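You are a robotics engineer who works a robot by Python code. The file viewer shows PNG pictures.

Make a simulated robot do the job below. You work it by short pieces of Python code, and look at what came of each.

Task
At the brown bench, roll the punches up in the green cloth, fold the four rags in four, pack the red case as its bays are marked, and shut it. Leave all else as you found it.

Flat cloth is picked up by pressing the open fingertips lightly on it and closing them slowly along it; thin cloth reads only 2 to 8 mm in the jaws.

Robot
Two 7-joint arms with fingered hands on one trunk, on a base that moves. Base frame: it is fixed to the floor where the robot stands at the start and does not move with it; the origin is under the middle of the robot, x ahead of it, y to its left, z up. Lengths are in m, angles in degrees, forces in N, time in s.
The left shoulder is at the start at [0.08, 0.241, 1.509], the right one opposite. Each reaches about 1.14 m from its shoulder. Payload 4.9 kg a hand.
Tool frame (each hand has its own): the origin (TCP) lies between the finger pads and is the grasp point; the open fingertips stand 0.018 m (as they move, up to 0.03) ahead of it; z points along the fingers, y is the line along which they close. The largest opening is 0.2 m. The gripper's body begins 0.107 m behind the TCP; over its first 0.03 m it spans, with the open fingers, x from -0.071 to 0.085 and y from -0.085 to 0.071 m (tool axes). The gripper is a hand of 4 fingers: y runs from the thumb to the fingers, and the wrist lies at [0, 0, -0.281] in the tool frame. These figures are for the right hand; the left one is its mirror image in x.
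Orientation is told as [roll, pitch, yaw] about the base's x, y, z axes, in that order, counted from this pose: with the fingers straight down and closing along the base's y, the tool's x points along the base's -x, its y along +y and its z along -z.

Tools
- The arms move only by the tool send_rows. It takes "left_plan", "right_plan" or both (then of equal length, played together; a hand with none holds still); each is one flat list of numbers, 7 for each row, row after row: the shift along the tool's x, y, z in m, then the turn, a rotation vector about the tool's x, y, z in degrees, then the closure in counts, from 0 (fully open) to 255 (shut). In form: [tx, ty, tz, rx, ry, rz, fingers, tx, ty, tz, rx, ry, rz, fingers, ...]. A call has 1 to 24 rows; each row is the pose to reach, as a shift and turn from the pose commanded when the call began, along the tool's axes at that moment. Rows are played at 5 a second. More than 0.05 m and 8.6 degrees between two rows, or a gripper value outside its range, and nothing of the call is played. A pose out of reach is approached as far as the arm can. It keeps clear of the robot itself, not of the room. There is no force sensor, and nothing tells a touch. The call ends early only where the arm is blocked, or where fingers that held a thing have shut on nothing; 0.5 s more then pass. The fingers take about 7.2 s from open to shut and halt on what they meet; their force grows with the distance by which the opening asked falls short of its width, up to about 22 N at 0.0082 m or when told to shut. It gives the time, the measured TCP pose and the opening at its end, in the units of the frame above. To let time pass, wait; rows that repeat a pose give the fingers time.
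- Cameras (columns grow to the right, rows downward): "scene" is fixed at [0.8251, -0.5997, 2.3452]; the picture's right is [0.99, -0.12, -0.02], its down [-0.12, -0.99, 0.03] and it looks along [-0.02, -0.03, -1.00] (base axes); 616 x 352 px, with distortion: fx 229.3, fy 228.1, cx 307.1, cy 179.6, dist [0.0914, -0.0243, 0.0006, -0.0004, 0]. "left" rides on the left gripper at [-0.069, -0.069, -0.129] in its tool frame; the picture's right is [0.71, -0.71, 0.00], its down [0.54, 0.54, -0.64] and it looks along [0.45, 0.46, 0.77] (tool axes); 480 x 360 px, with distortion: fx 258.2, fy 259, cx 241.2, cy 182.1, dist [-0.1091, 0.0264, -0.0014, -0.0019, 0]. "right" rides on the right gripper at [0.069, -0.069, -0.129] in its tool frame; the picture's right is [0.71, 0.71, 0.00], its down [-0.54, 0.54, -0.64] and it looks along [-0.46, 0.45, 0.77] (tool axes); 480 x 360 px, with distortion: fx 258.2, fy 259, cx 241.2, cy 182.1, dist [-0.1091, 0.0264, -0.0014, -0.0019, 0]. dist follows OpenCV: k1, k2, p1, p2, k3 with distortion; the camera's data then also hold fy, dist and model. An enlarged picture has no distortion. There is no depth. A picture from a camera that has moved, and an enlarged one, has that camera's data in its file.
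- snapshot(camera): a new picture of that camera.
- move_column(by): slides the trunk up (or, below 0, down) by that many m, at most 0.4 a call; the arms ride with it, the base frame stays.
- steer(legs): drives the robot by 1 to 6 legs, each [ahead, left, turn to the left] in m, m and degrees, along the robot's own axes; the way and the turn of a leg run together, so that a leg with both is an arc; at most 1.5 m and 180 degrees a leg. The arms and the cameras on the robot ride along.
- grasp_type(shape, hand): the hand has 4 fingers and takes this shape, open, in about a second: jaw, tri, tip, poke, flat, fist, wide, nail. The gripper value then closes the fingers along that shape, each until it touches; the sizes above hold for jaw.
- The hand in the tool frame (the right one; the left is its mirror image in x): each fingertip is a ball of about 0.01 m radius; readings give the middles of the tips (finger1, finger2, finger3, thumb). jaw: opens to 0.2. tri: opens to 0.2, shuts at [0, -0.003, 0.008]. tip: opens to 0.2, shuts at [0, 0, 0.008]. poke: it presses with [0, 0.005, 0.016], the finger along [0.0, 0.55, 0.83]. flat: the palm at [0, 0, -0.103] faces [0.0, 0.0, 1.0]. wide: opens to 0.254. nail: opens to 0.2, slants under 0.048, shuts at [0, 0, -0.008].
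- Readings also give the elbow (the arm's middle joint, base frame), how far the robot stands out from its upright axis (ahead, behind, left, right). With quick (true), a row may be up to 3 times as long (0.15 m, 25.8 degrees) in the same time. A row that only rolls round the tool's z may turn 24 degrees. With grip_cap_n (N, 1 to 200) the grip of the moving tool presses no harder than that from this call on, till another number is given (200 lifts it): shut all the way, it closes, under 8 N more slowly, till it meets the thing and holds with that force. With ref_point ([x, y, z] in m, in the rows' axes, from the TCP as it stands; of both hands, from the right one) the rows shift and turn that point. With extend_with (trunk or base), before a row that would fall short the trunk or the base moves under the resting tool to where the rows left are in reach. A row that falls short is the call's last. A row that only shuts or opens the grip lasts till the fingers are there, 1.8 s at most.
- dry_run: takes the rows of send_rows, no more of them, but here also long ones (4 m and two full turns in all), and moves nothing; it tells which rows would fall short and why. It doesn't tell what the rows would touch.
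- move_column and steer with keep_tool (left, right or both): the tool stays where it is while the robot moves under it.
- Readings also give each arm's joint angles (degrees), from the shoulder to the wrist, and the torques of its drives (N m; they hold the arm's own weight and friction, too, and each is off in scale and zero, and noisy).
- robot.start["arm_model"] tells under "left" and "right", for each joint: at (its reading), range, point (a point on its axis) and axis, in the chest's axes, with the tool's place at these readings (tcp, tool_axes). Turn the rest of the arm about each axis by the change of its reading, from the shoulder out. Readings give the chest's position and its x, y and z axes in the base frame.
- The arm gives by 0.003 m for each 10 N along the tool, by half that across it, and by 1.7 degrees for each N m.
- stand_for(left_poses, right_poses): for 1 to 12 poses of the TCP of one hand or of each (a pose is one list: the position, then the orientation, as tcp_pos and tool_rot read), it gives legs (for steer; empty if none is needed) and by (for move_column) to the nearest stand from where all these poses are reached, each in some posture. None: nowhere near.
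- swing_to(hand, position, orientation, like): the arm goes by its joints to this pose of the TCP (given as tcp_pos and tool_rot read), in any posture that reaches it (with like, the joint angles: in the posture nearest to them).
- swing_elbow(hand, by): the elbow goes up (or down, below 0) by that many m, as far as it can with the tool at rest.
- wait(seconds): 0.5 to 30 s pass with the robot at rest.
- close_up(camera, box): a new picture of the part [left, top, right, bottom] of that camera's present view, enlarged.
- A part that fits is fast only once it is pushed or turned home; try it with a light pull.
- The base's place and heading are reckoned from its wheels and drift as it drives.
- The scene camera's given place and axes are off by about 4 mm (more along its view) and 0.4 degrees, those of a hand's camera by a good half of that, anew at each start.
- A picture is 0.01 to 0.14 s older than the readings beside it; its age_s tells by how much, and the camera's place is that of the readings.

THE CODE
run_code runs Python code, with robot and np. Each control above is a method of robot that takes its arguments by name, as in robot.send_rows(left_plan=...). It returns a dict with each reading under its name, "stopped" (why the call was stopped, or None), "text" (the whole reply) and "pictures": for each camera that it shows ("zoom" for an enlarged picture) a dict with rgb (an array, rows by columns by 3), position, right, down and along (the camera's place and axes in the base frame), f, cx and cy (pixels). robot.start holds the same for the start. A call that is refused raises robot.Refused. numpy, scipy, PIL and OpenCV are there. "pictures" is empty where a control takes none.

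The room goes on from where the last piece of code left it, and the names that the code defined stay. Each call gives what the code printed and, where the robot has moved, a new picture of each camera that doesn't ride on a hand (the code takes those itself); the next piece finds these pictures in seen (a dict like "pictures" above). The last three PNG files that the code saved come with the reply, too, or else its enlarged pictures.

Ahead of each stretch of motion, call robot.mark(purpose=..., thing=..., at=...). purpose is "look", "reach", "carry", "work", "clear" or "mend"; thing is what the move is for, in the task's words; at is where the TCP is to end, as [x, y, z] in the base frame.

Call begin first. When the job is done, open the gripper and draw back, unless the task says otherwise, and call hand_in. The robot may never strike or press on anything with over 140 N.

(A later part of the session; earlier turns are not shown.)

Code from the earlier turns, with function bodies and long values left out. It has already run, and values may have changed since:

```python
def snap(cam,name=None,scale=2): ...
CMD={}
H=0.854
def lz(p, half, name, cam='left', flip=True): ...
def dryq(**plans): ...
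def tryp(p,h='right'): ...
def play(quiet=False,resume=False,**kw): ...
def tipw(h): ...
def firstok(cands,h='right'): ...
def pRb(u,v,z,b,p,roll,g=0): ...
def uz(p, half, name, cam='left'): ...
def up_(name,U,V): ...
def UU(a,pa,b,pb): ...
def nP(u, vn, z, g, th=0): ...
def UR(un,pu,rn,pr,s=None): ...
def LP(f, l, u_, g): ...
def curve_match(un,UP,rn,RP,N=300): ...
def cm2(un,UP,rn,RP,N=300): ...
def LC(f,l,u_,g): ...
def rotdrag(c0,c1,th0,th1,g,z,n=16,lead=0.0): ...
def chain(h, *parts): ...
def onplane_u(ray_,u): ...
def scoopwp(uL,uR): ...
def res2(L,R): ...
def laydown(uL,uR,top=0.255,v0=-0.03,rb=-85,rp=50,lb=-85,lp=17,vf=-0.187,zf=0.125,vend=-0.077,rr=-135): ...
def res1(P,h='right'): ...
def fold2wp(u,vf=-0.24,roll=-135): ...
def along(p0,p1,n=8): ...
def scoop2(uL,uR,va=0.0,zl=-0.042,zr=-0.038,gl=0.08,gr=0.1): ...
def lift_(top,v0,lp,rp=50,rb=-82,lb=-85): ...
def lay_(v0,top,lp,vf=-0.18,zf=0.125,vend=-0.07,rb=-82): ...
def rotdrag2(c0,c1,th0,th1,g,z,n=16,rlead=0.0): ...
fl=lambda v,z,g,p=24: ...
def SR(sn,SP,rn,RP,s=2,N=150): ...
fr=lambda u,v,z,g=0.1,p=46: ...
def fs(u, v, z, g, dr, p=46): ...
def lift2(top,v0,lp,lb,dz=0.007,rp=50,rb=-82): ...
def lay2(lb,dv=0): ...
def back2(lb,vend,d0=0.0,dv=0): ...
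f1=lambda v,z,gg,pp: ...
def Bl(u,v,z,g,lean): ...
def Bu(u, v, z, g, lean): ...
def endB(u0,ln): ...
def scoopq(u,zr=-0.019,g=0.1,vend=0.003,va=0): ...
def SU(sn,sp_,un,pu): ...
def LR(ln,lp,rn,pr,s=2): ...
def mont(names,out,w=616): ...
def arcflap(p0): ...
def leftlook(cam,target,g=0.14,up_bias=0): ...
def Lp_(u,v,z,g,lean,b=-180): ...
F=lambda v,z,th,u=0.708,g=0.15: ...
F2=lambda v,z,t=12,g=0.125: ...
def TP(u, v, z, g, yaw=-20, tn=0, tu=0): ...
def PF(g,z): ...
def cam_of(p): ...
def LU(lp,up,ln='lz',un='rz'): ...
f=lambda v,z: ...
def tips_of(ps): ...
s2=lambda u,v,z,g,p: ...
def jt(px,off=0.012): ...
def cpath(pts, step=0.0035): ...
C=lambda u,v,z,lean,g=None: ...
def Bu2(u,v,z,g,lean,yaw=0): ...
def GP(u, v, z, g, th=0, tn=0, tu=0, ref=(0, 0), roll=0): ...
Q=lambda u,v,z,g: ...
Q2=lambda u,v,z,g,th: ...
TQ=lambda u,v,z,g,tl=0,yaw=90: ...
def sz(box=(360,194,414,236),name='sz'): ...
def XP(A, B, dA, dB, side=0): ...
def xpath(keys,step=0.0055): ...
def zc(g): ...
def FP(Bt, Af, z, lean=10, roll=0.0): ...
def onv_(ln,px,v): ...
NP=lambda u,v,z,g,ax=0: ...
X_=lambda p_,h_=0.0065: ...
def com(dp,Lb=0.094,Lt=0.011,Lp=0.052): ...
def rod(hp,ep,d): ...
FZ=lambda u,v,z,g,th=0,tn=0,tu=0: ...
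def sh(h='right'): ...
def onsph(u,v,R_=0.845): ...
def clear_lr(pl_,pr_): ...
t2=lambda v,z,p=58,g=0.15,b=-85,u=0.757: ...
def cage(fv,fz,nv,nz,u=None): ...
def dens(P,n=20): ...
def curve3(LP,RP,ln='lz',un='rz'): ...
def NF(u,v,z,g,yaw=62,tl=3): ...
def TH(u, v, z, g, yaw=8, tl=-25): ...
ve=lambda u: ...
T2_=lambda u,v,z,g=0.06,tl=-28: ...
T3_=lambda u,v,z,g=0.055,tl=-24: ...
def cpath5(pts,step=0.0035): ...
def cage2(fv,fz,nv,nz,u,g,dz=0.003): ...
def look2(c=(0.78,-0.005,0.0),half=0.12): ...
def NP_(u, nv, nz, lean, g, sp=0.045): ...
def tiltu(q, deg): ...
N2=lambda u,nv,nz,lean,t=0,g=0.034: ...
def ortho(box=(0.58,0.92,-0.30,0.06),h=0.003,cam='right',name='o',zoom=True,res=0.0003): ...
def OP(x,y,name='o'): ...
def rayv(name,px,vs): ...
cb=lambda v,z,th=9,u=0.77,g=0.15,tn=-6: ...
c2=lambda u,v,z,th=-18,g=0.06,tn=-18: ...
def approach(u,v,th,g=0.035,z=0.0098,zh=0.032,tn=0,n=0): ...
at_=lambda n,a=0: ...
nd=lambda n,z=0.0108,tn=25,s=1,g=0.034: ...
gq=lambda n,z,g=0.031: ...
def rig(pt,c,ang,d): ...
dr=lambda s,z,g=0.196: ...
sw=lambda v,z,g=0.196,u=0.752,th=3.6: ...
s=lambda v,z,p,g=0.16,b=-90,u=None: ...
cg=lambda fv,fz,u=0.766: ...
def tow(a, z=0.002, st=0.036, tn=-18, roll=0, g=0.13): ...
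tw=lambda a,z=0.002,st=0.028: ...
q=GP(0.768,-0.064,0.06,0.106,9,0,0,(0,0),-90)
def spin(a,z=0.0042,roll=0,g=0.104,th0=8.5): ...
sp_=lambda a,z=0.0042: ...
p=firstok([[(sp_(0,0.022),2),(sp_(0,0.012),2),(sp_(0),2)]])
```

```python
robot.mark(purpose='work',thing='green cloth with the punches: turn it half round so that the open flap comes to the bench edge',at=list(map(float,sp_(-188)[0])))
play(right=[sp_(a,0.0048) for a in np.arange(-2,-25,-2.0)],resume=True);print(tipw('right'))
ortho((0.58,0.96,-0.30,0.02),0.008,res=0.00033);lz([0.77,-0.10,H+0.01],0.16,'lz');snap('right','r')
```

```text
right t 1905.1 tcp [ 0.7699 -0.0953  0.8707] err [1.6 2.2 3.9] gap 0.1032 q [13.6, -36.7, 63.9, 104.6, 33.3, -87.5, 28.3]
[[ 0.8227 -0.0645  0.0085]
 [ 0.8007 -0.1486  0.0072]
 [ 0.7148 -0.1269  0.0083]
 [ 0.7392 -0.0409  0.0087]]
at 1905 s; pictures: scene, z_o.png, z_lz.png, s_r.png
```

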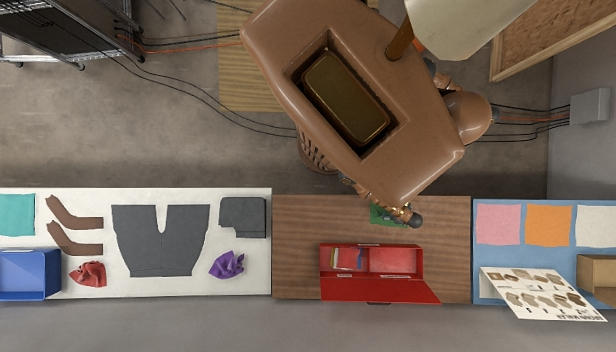

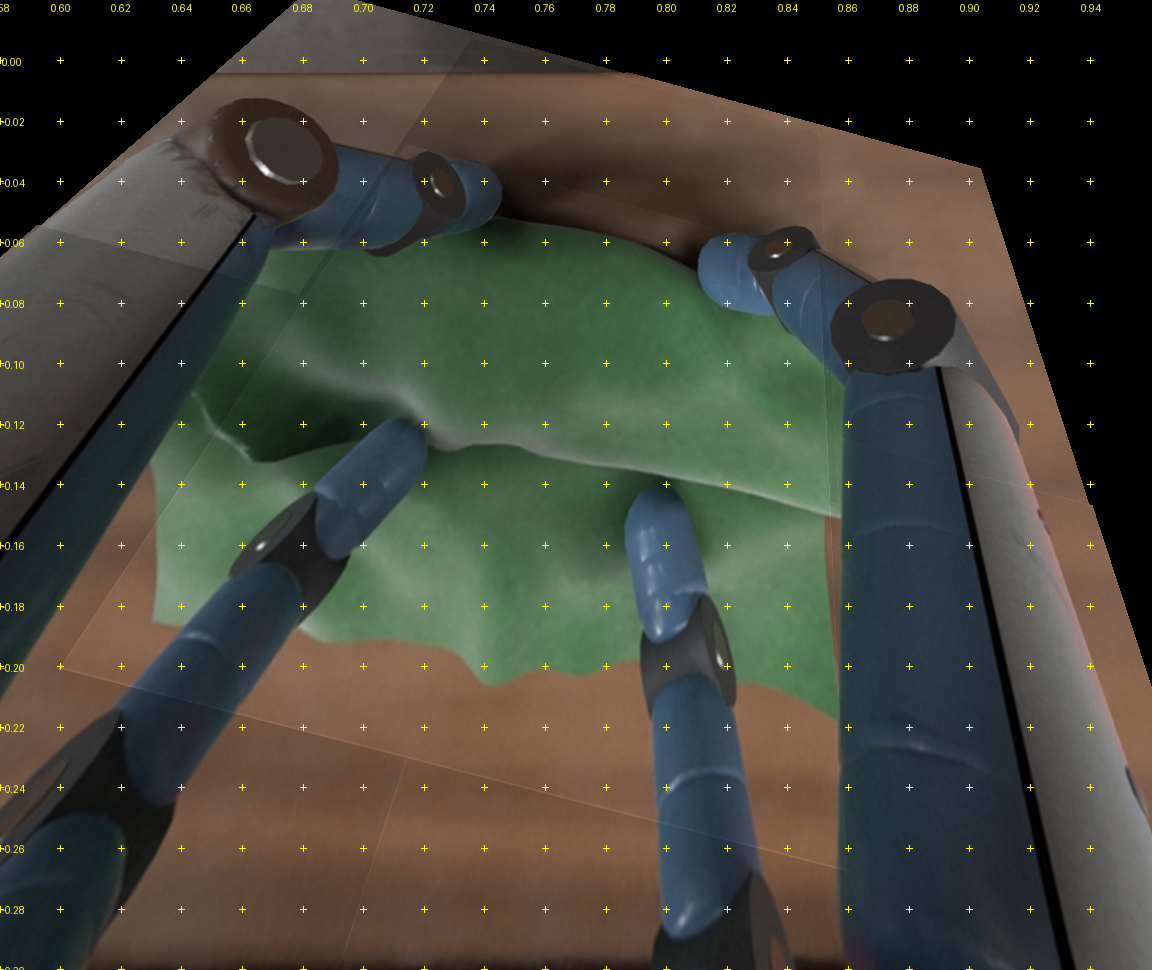

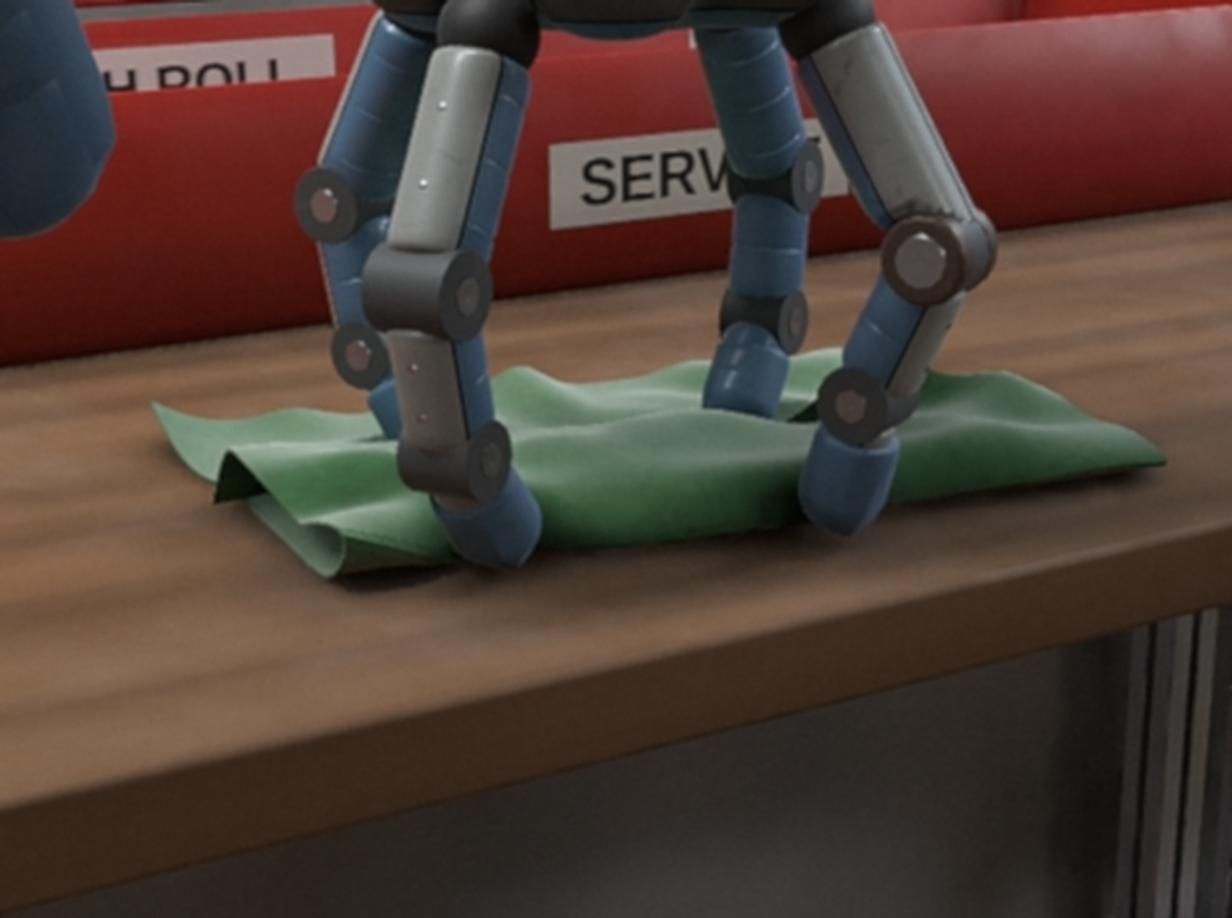

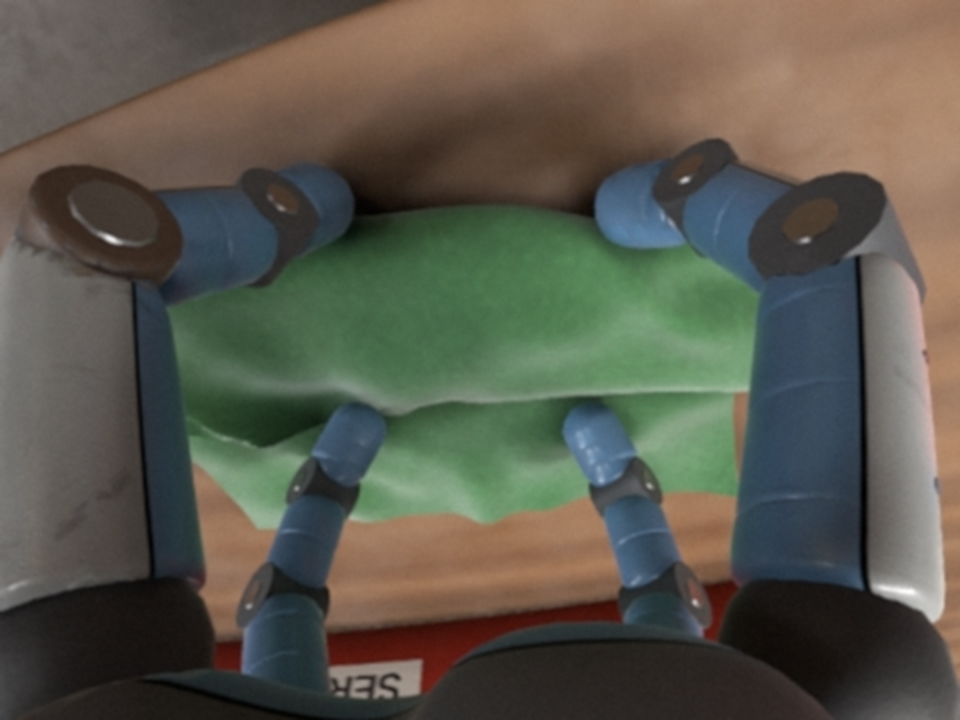

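```python
C1=np.array([0.772-0.025*24/180,-0.0615-0.075*24/50]);T1=8.5-24
PV=C1+0.034*np.array([np.cos(np.radians(T1)),np.sin(np.radians(T1))])
def s2(a,z=0.0043,tn=-3,d=(0,0)):
    c=rig(C1,PV,a,d);return GP(c[0],c[1],z,0.104,T1+a,tn,0,(0,0),-90)
play(right=[s2(a) for a in np.arange(-3,-37,-3.0)],resume=True);print(tipw('right'))
ortho((0.58,0.96,-0.28,0.06),0.008,res=0.00035);lz([0.77,-0.08,H+0.01],0.17,'lz');snap('right','r')
```

```text
right t 1908.5 tcp [ 0.7784 -0.0814  0.8709] err [-1.7 -1.   4.6] gap 0.1035 q [14.4, -37.1, 61.9, 106.2, 33.9, -86.7, 65.9]
[[ 0.8392 -0.0874  0.0093]
 [ 0.7726 -0.1436  0.0071]
 [ 0.7184 -0.0735  0.0082]
 [ 0.7855 -0.0192  0.0094]]
at 1909 s; pictures: scene, z_o.png, z_lz.png, s_r.png
```

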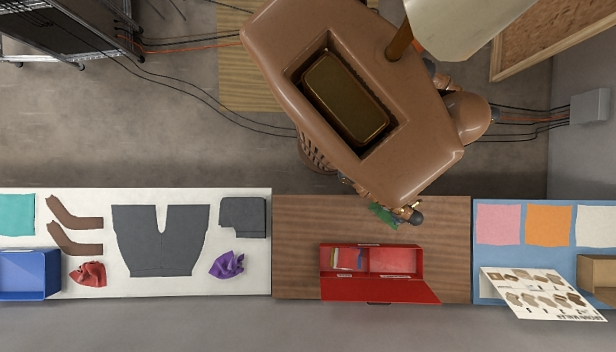

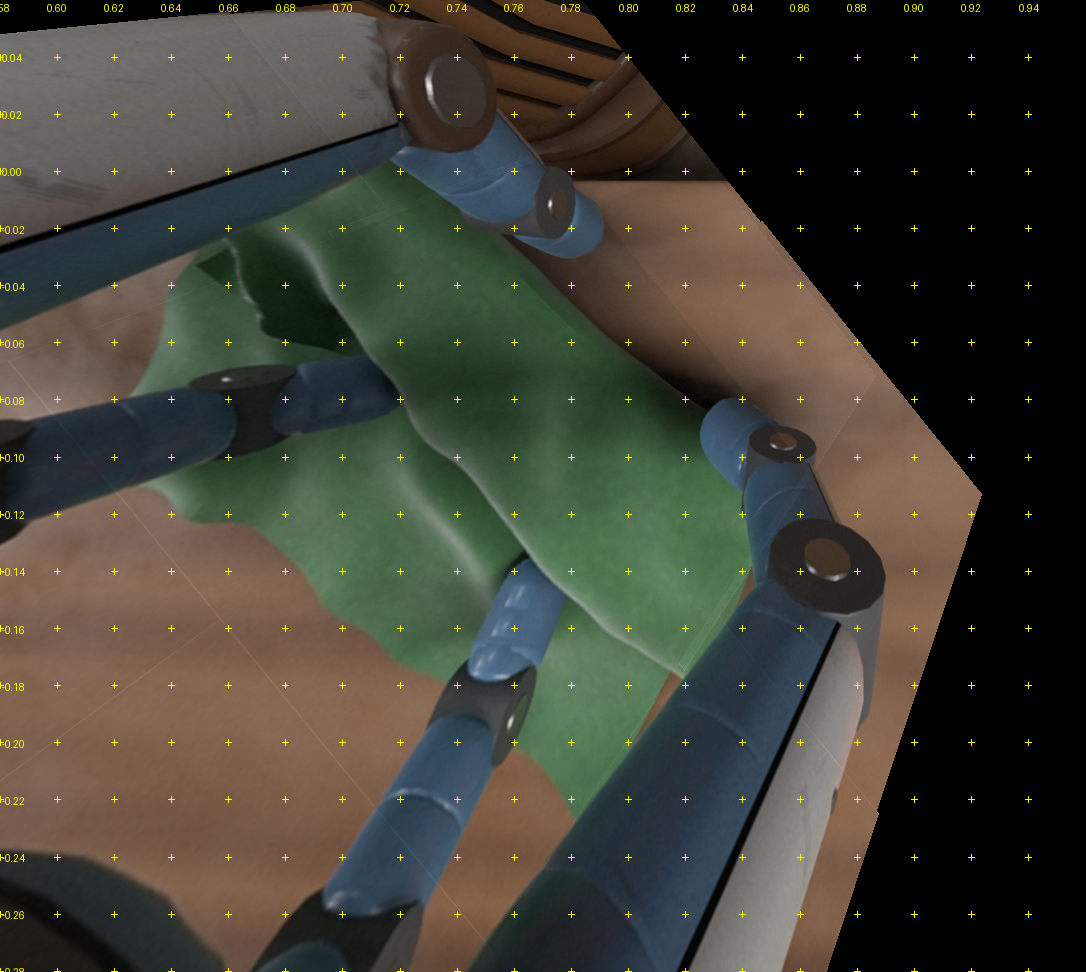

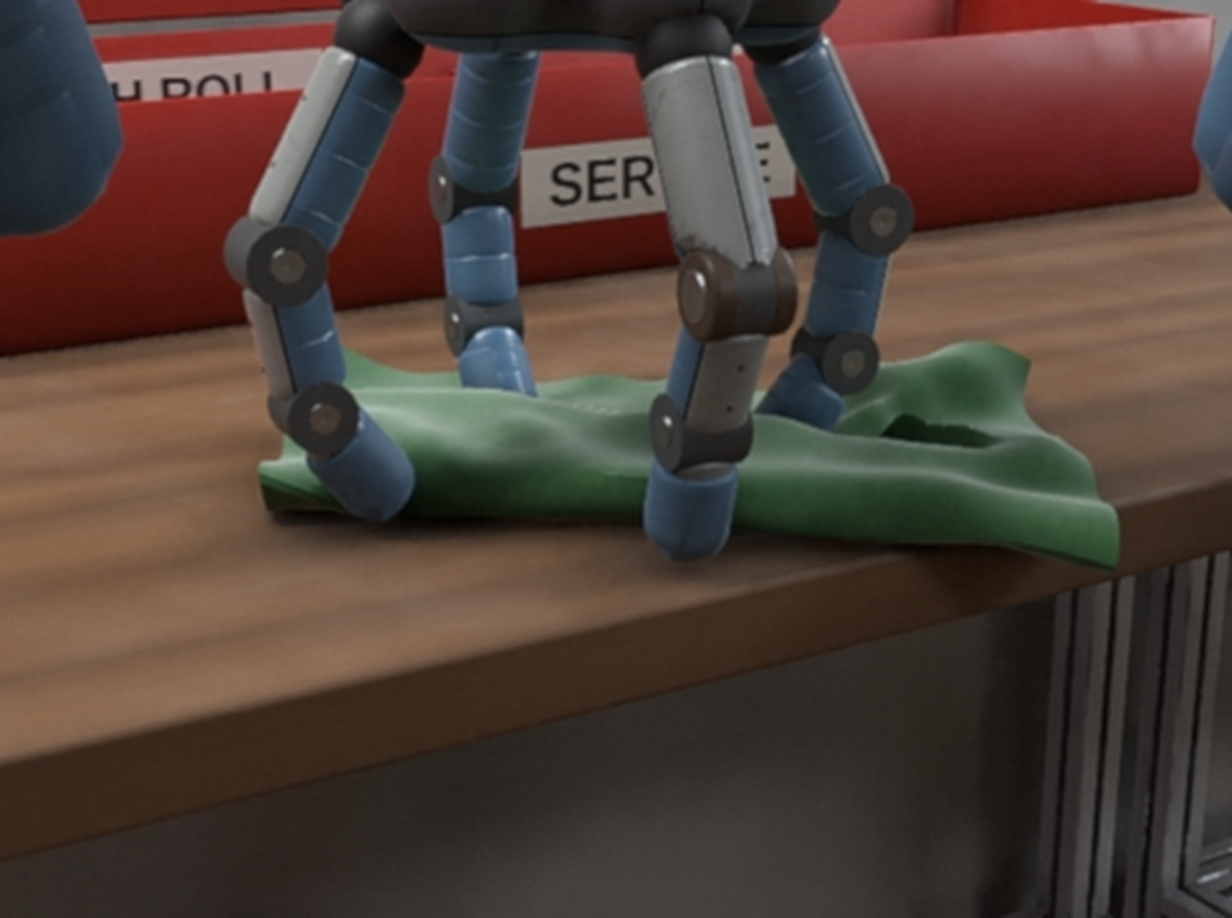

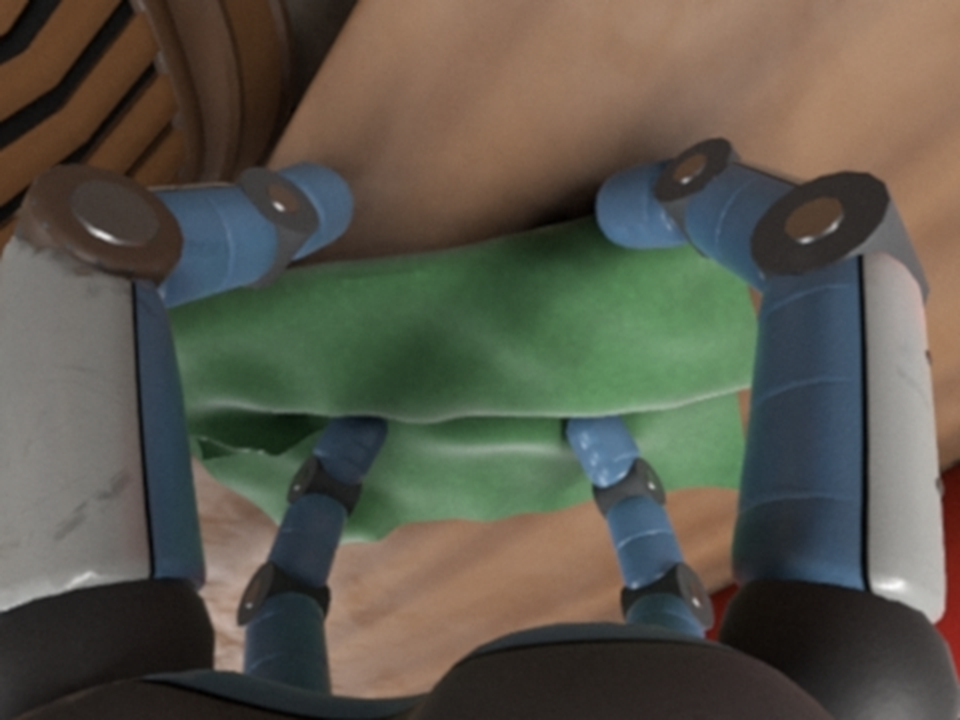

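```python
play(right=[s2(a,d=(0,-0.008*min((-a-36)/48,1))) for a in np.arange(-40,-85,-4.0)],resume=True);print(tipw('right'))
ortho((0.62,1.0,-0.26,0.08),0.008,res=0.00035);lz([0.80,-0.06,H+0.01],0.17,'lz');snap('right','r')
```

```text
right t 1911.6 tcp [ 0.8046 -0.0802  0.8715] err [-1.9  1.   5.2] gap 0.1032 q [19.1, -28.2, 63.4, 106.0, 26.2, -90.7, 107.9]
[[ 0.841  -0.1293  0.01  ]
 [ 0.7543 -0.1162  0.0076]
 [ 0.7698 -0.0294  0.009 ]
 [ 0.8556 -0.0438  0.0101]]
at 1912 s; pictures: scene, z_o.png, z_lz.png, s_r.png
```

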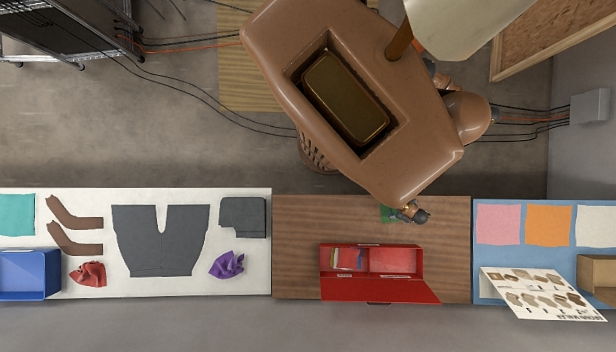

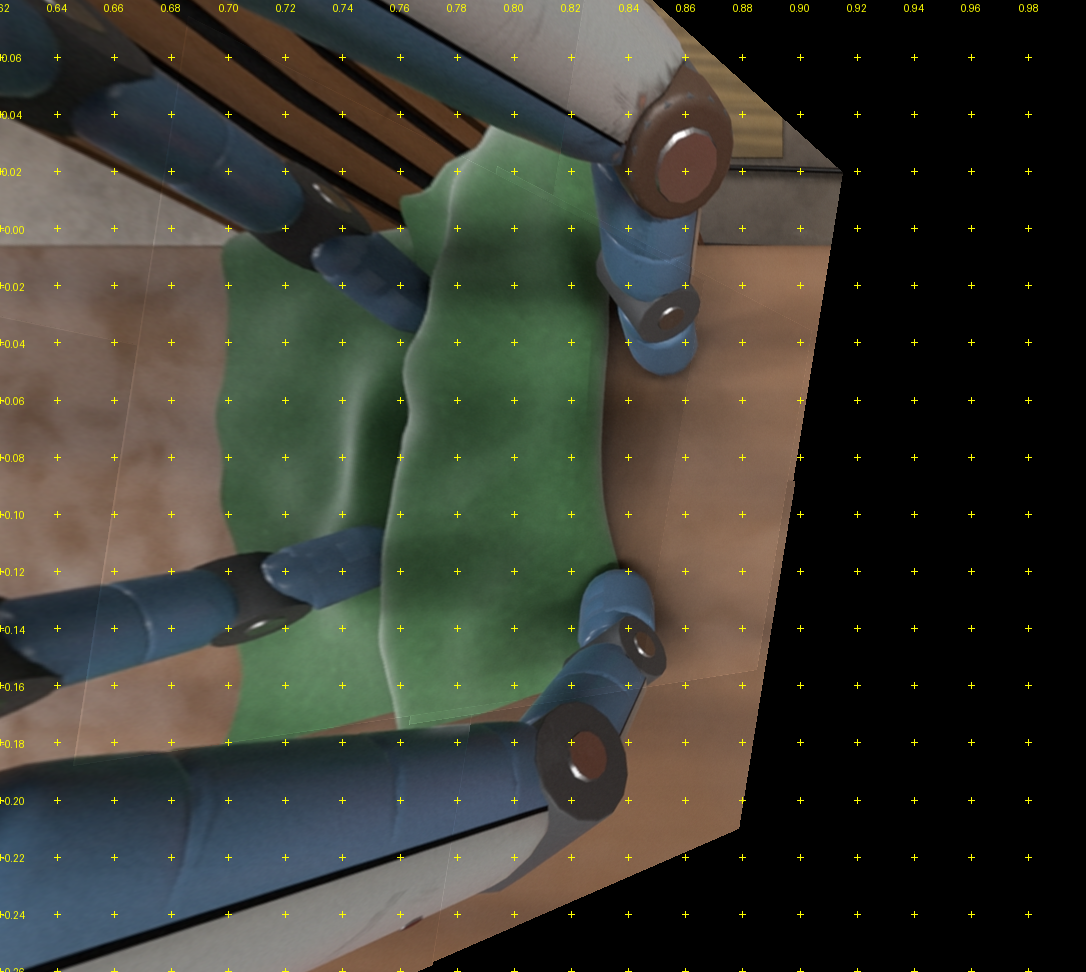

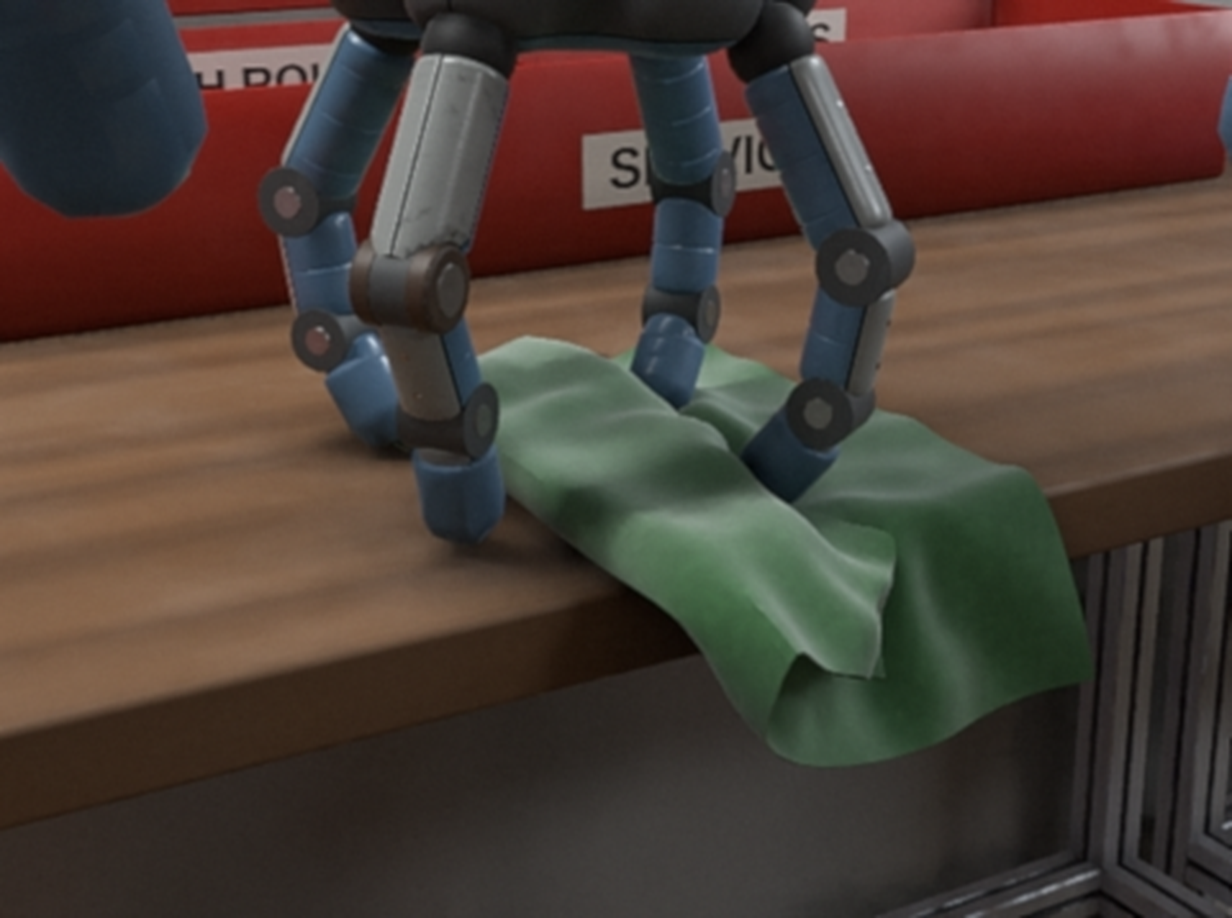

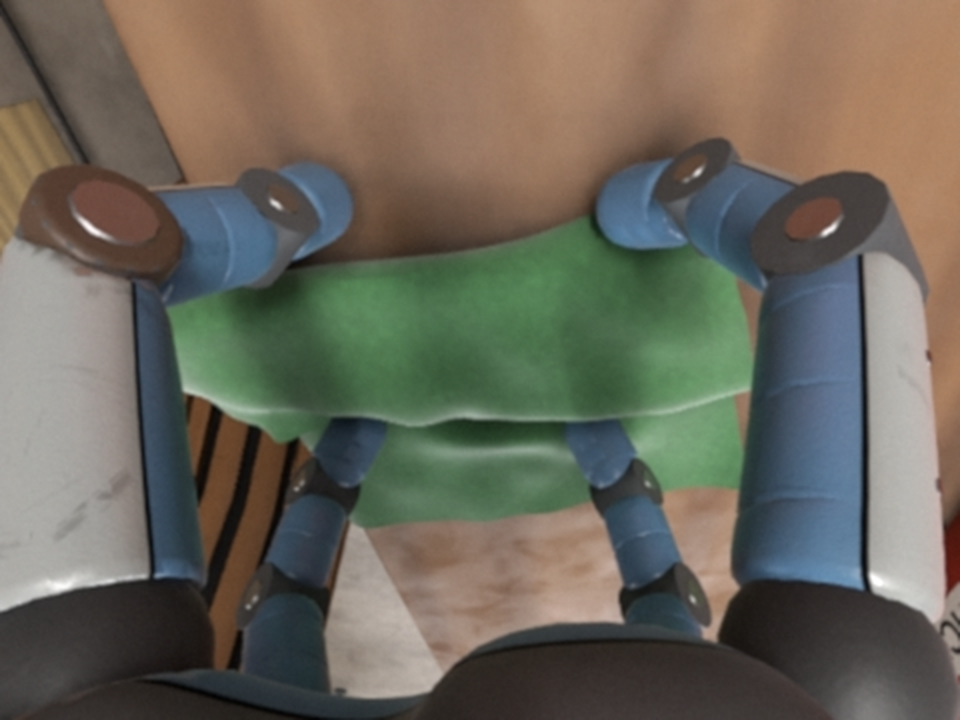

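```python
print(robot.start['arm_model']['right']['range'])
p=[s2(a,d=(0,-0.008+0.006*(-a-84)/48)) for a in np.arange(-88,-133,-4.0)]
if tryp(p):play(right=p,resume=True);print(tipw('right'))
ortho((0.64,1.02,-0.26,0.08),0.008,res=0.00035);lz([0.82,-0.07,H+0.01],0.17,'lz');snap('right','r')
```

```text
[[-107.0, 107.0], [-66.0, 124.0], [-147.0, 147.0], [2.0, 147.0], [-164.0, 164.0], [-115.0, 115.0], [-172.0, 172.0]]
right t 1915.0 tcp [ 0.8286 -0.0883  0.8713] err [-1.   1.8  5. ] gap 0.1035 q [30.2, -14.7, 62.5, 104.4, 13.1, -95.3, 144.1]
[[ 0.8163 -0.1482  0.01  ]
 [ 0.7682 -0.075   0.0074]
 [ 0.8425 -0.028   0.0077]
 [ 0.8897 -0.102   0.0099]]
at 1915 s; pictures: scene, z_o.png, z_lz.png, s_r.png
```

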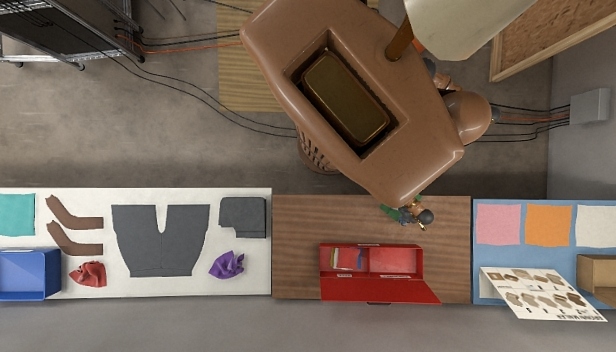

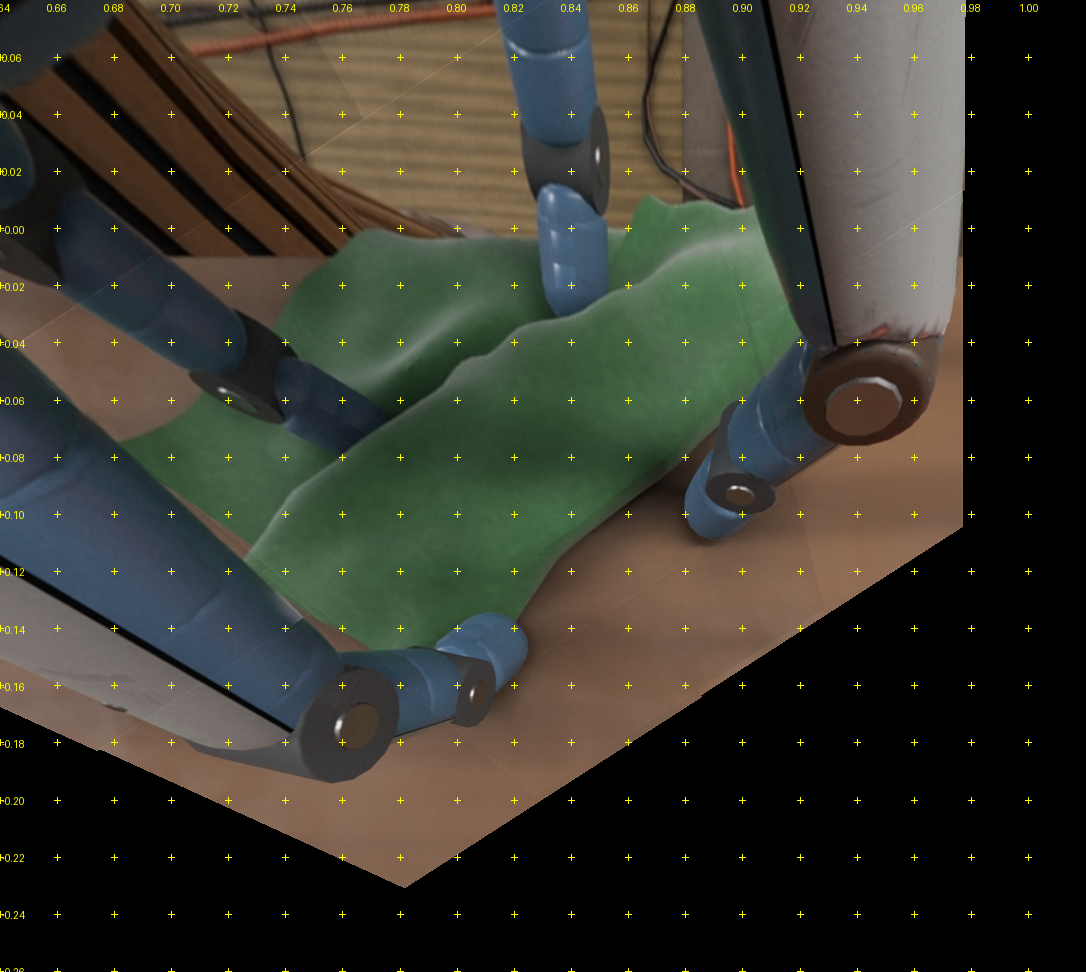

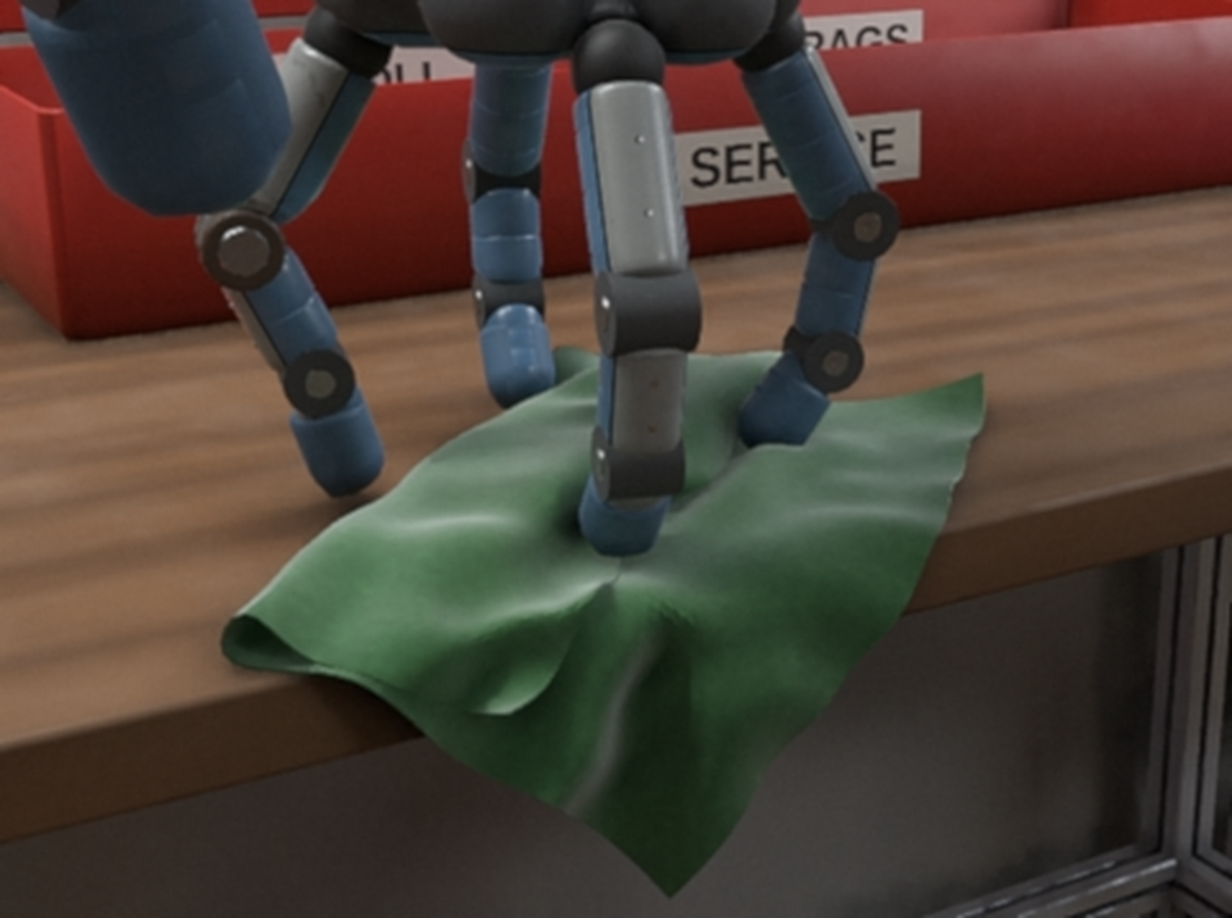

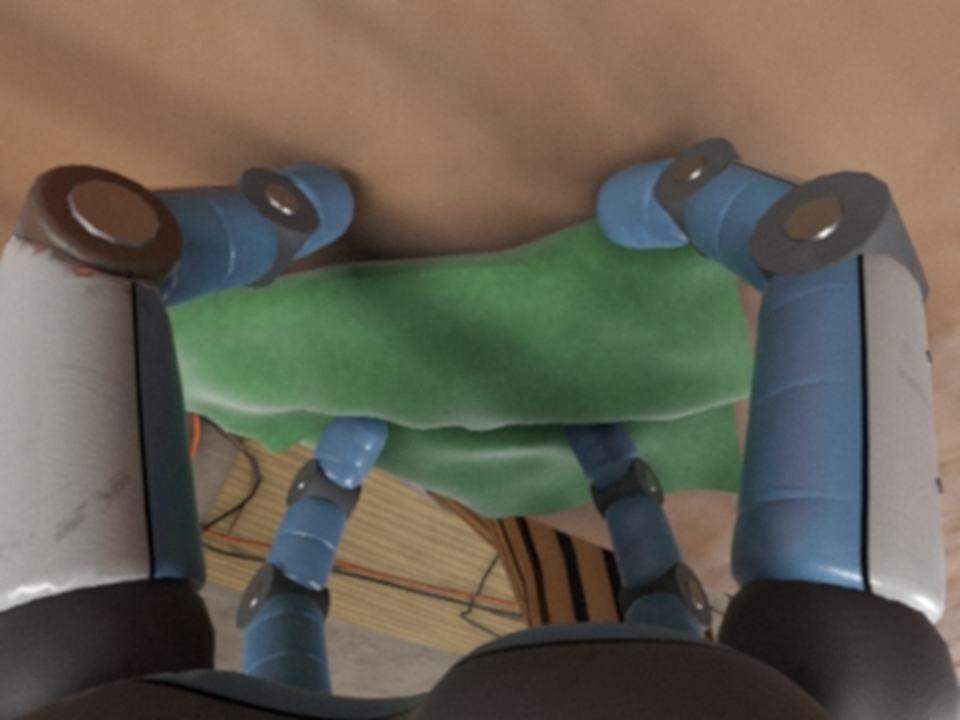

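```python
C2=rig(C1,PV,-132,(0,-0.002));T2=T1-132;PV2=C2+0.02*np.array([np.cos(np.radians(T2)),np.sin(np.radians(T2))])
def s3(a,z=0.0043,tn=-3,d=(0,0),g=0.104):
    c=rig(C2,PV2,a,d);return GP(c[0],c[1],z,g,T2+a,tn,0,(0,0),-90)
p=[s3(a) for a in np.arange(-4,-41,-4.0)]
if tryp(p):play(right=p,resume=True);print(tipw('right'))
ortho((0.66,1.02,-0.22,0.06),0.008,res=0.00032);lz([0.84,-0.07,H+0.01],0.17,'lz');snap('right','r')
```

```text
right t 1918.1 tcp [ 0.8334 -0.1011  0.8711] err [0.5 2.1 4.8] gap 0.1035 q [73.1, -4.2, 29.9, 102.6, 1.2, -97.1, 171.2]
[[ 0.7857 -0.1395  0.0099]
 [ 0.7953 -0.0525  0.0071]
 [ 0.8825 -0.0631  0.0075]
 [ 0.8717 -0.1506  0.0099]]
at 1918 s; pictures: scene, z_o.png, z_lz.png, s_r.png
```

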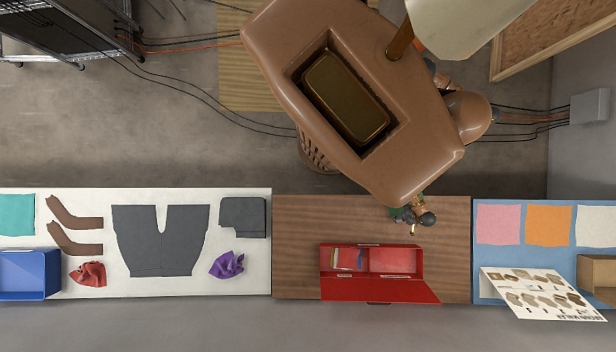

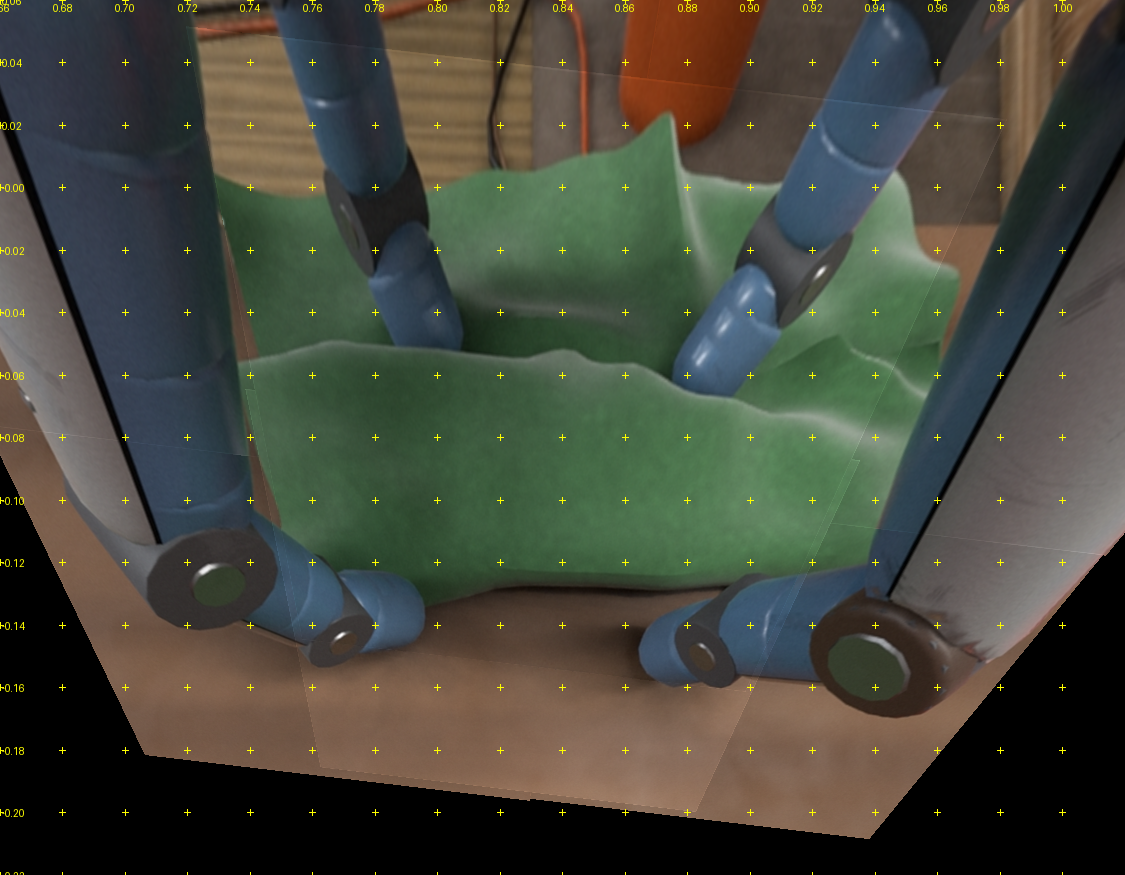

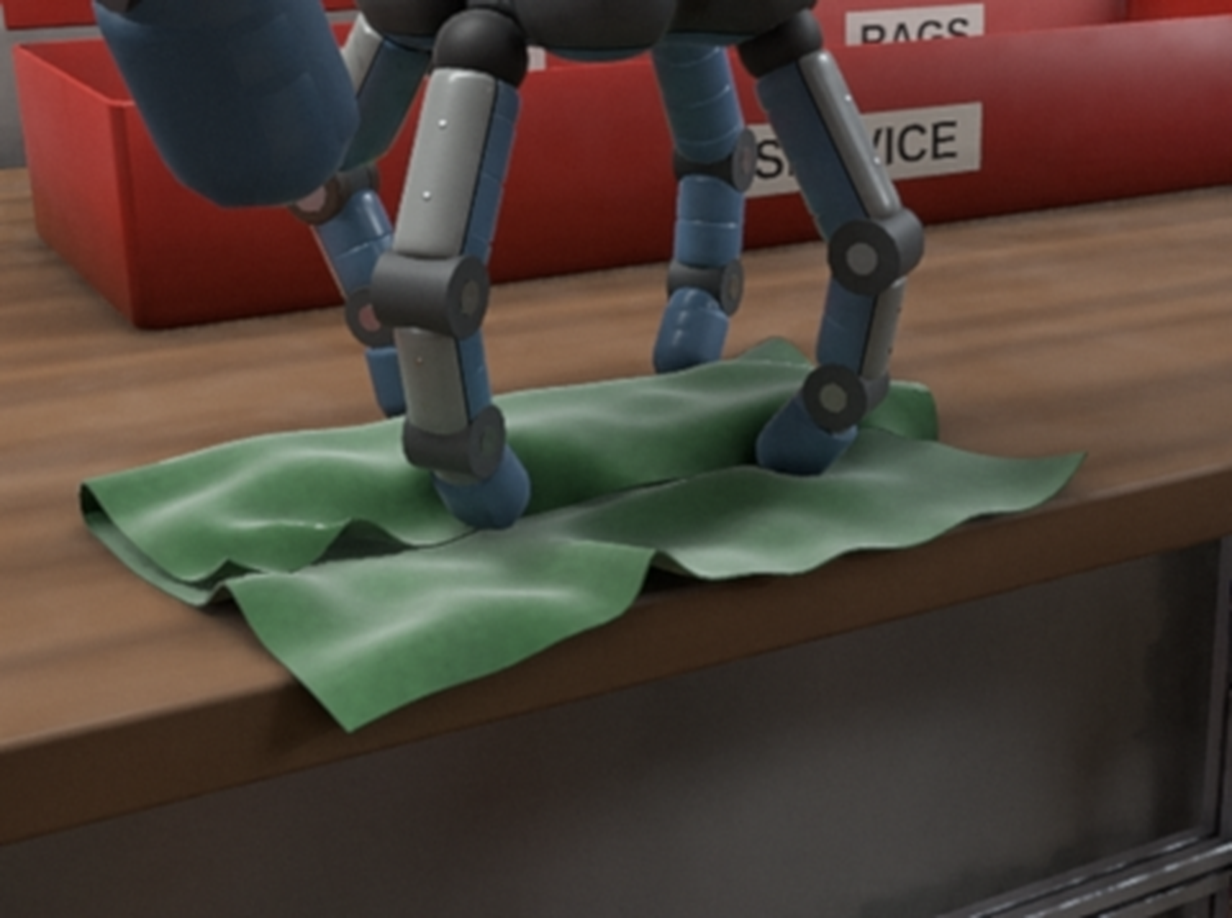

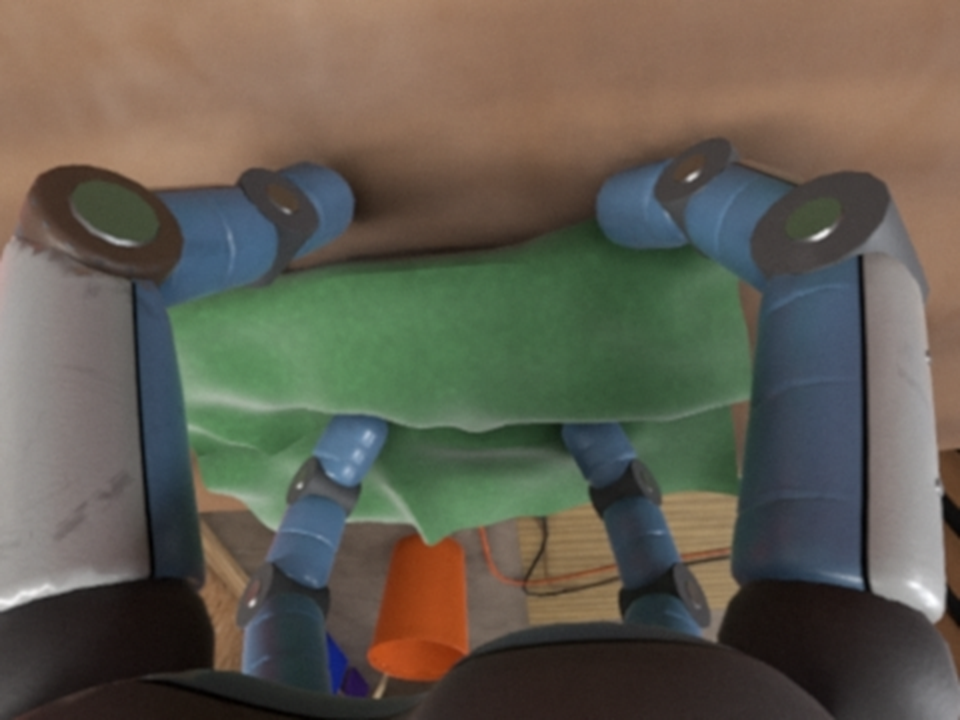

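```python
q=GP(0.836,-0.007,0.0018,0.126,-180,-3,0,(0,-1),-90)
print(tips_of(CMD['right']).round(4),tips_of(q).round(4))
robot.mark(purpose='work',thing='green cloth: draw its open flap over the bench edge',at=list(map(float,q[0])))
p=firstok([[(q,12)]])
play(right=p,resume=True);print(tipw('right'))
ortho((0.66,1.02,-0.20,0.08),0.008,res=0.00032);lz([0.84,-0.04,H+0.0],0.16,'lz');snap('right','r')
```

```text
[[ 0.7843 -0.1411  0.0066]
 [ 0.7956 -0.0549  0.002 ]
 [ 0.8818 -0.0663  0.002 ]
 [ 0.8705 -0.1524  0.0066]] [[ 0.7847 -0.1094  0.0072]
 [ 0.7847 -0.007   0.0018]
 [ 0.8873 -0.007   0.0018]
 [ 0.8873 -0.1094  0.0072]]
cand 0 12
right t 1921.1 tcp [ 0.8371 -0.058   0.8717] err [ 1.1 -0.4  5.2] gap 0.1266 q [70.6, -9.7, 26.8, 107.6, 3.5, -96.6, 170.9]
[[ 0.7856 -0.1097  0.0114]
 [ 0.7865 -0.0052  0.0074]
 [ 0.8912 -0.0052  0.0077]
 [ 0.8875 -0.1098  0.0129]]
at 1923 s; pictures: scene, z_o.png, z_lz.png, s_r.png
```

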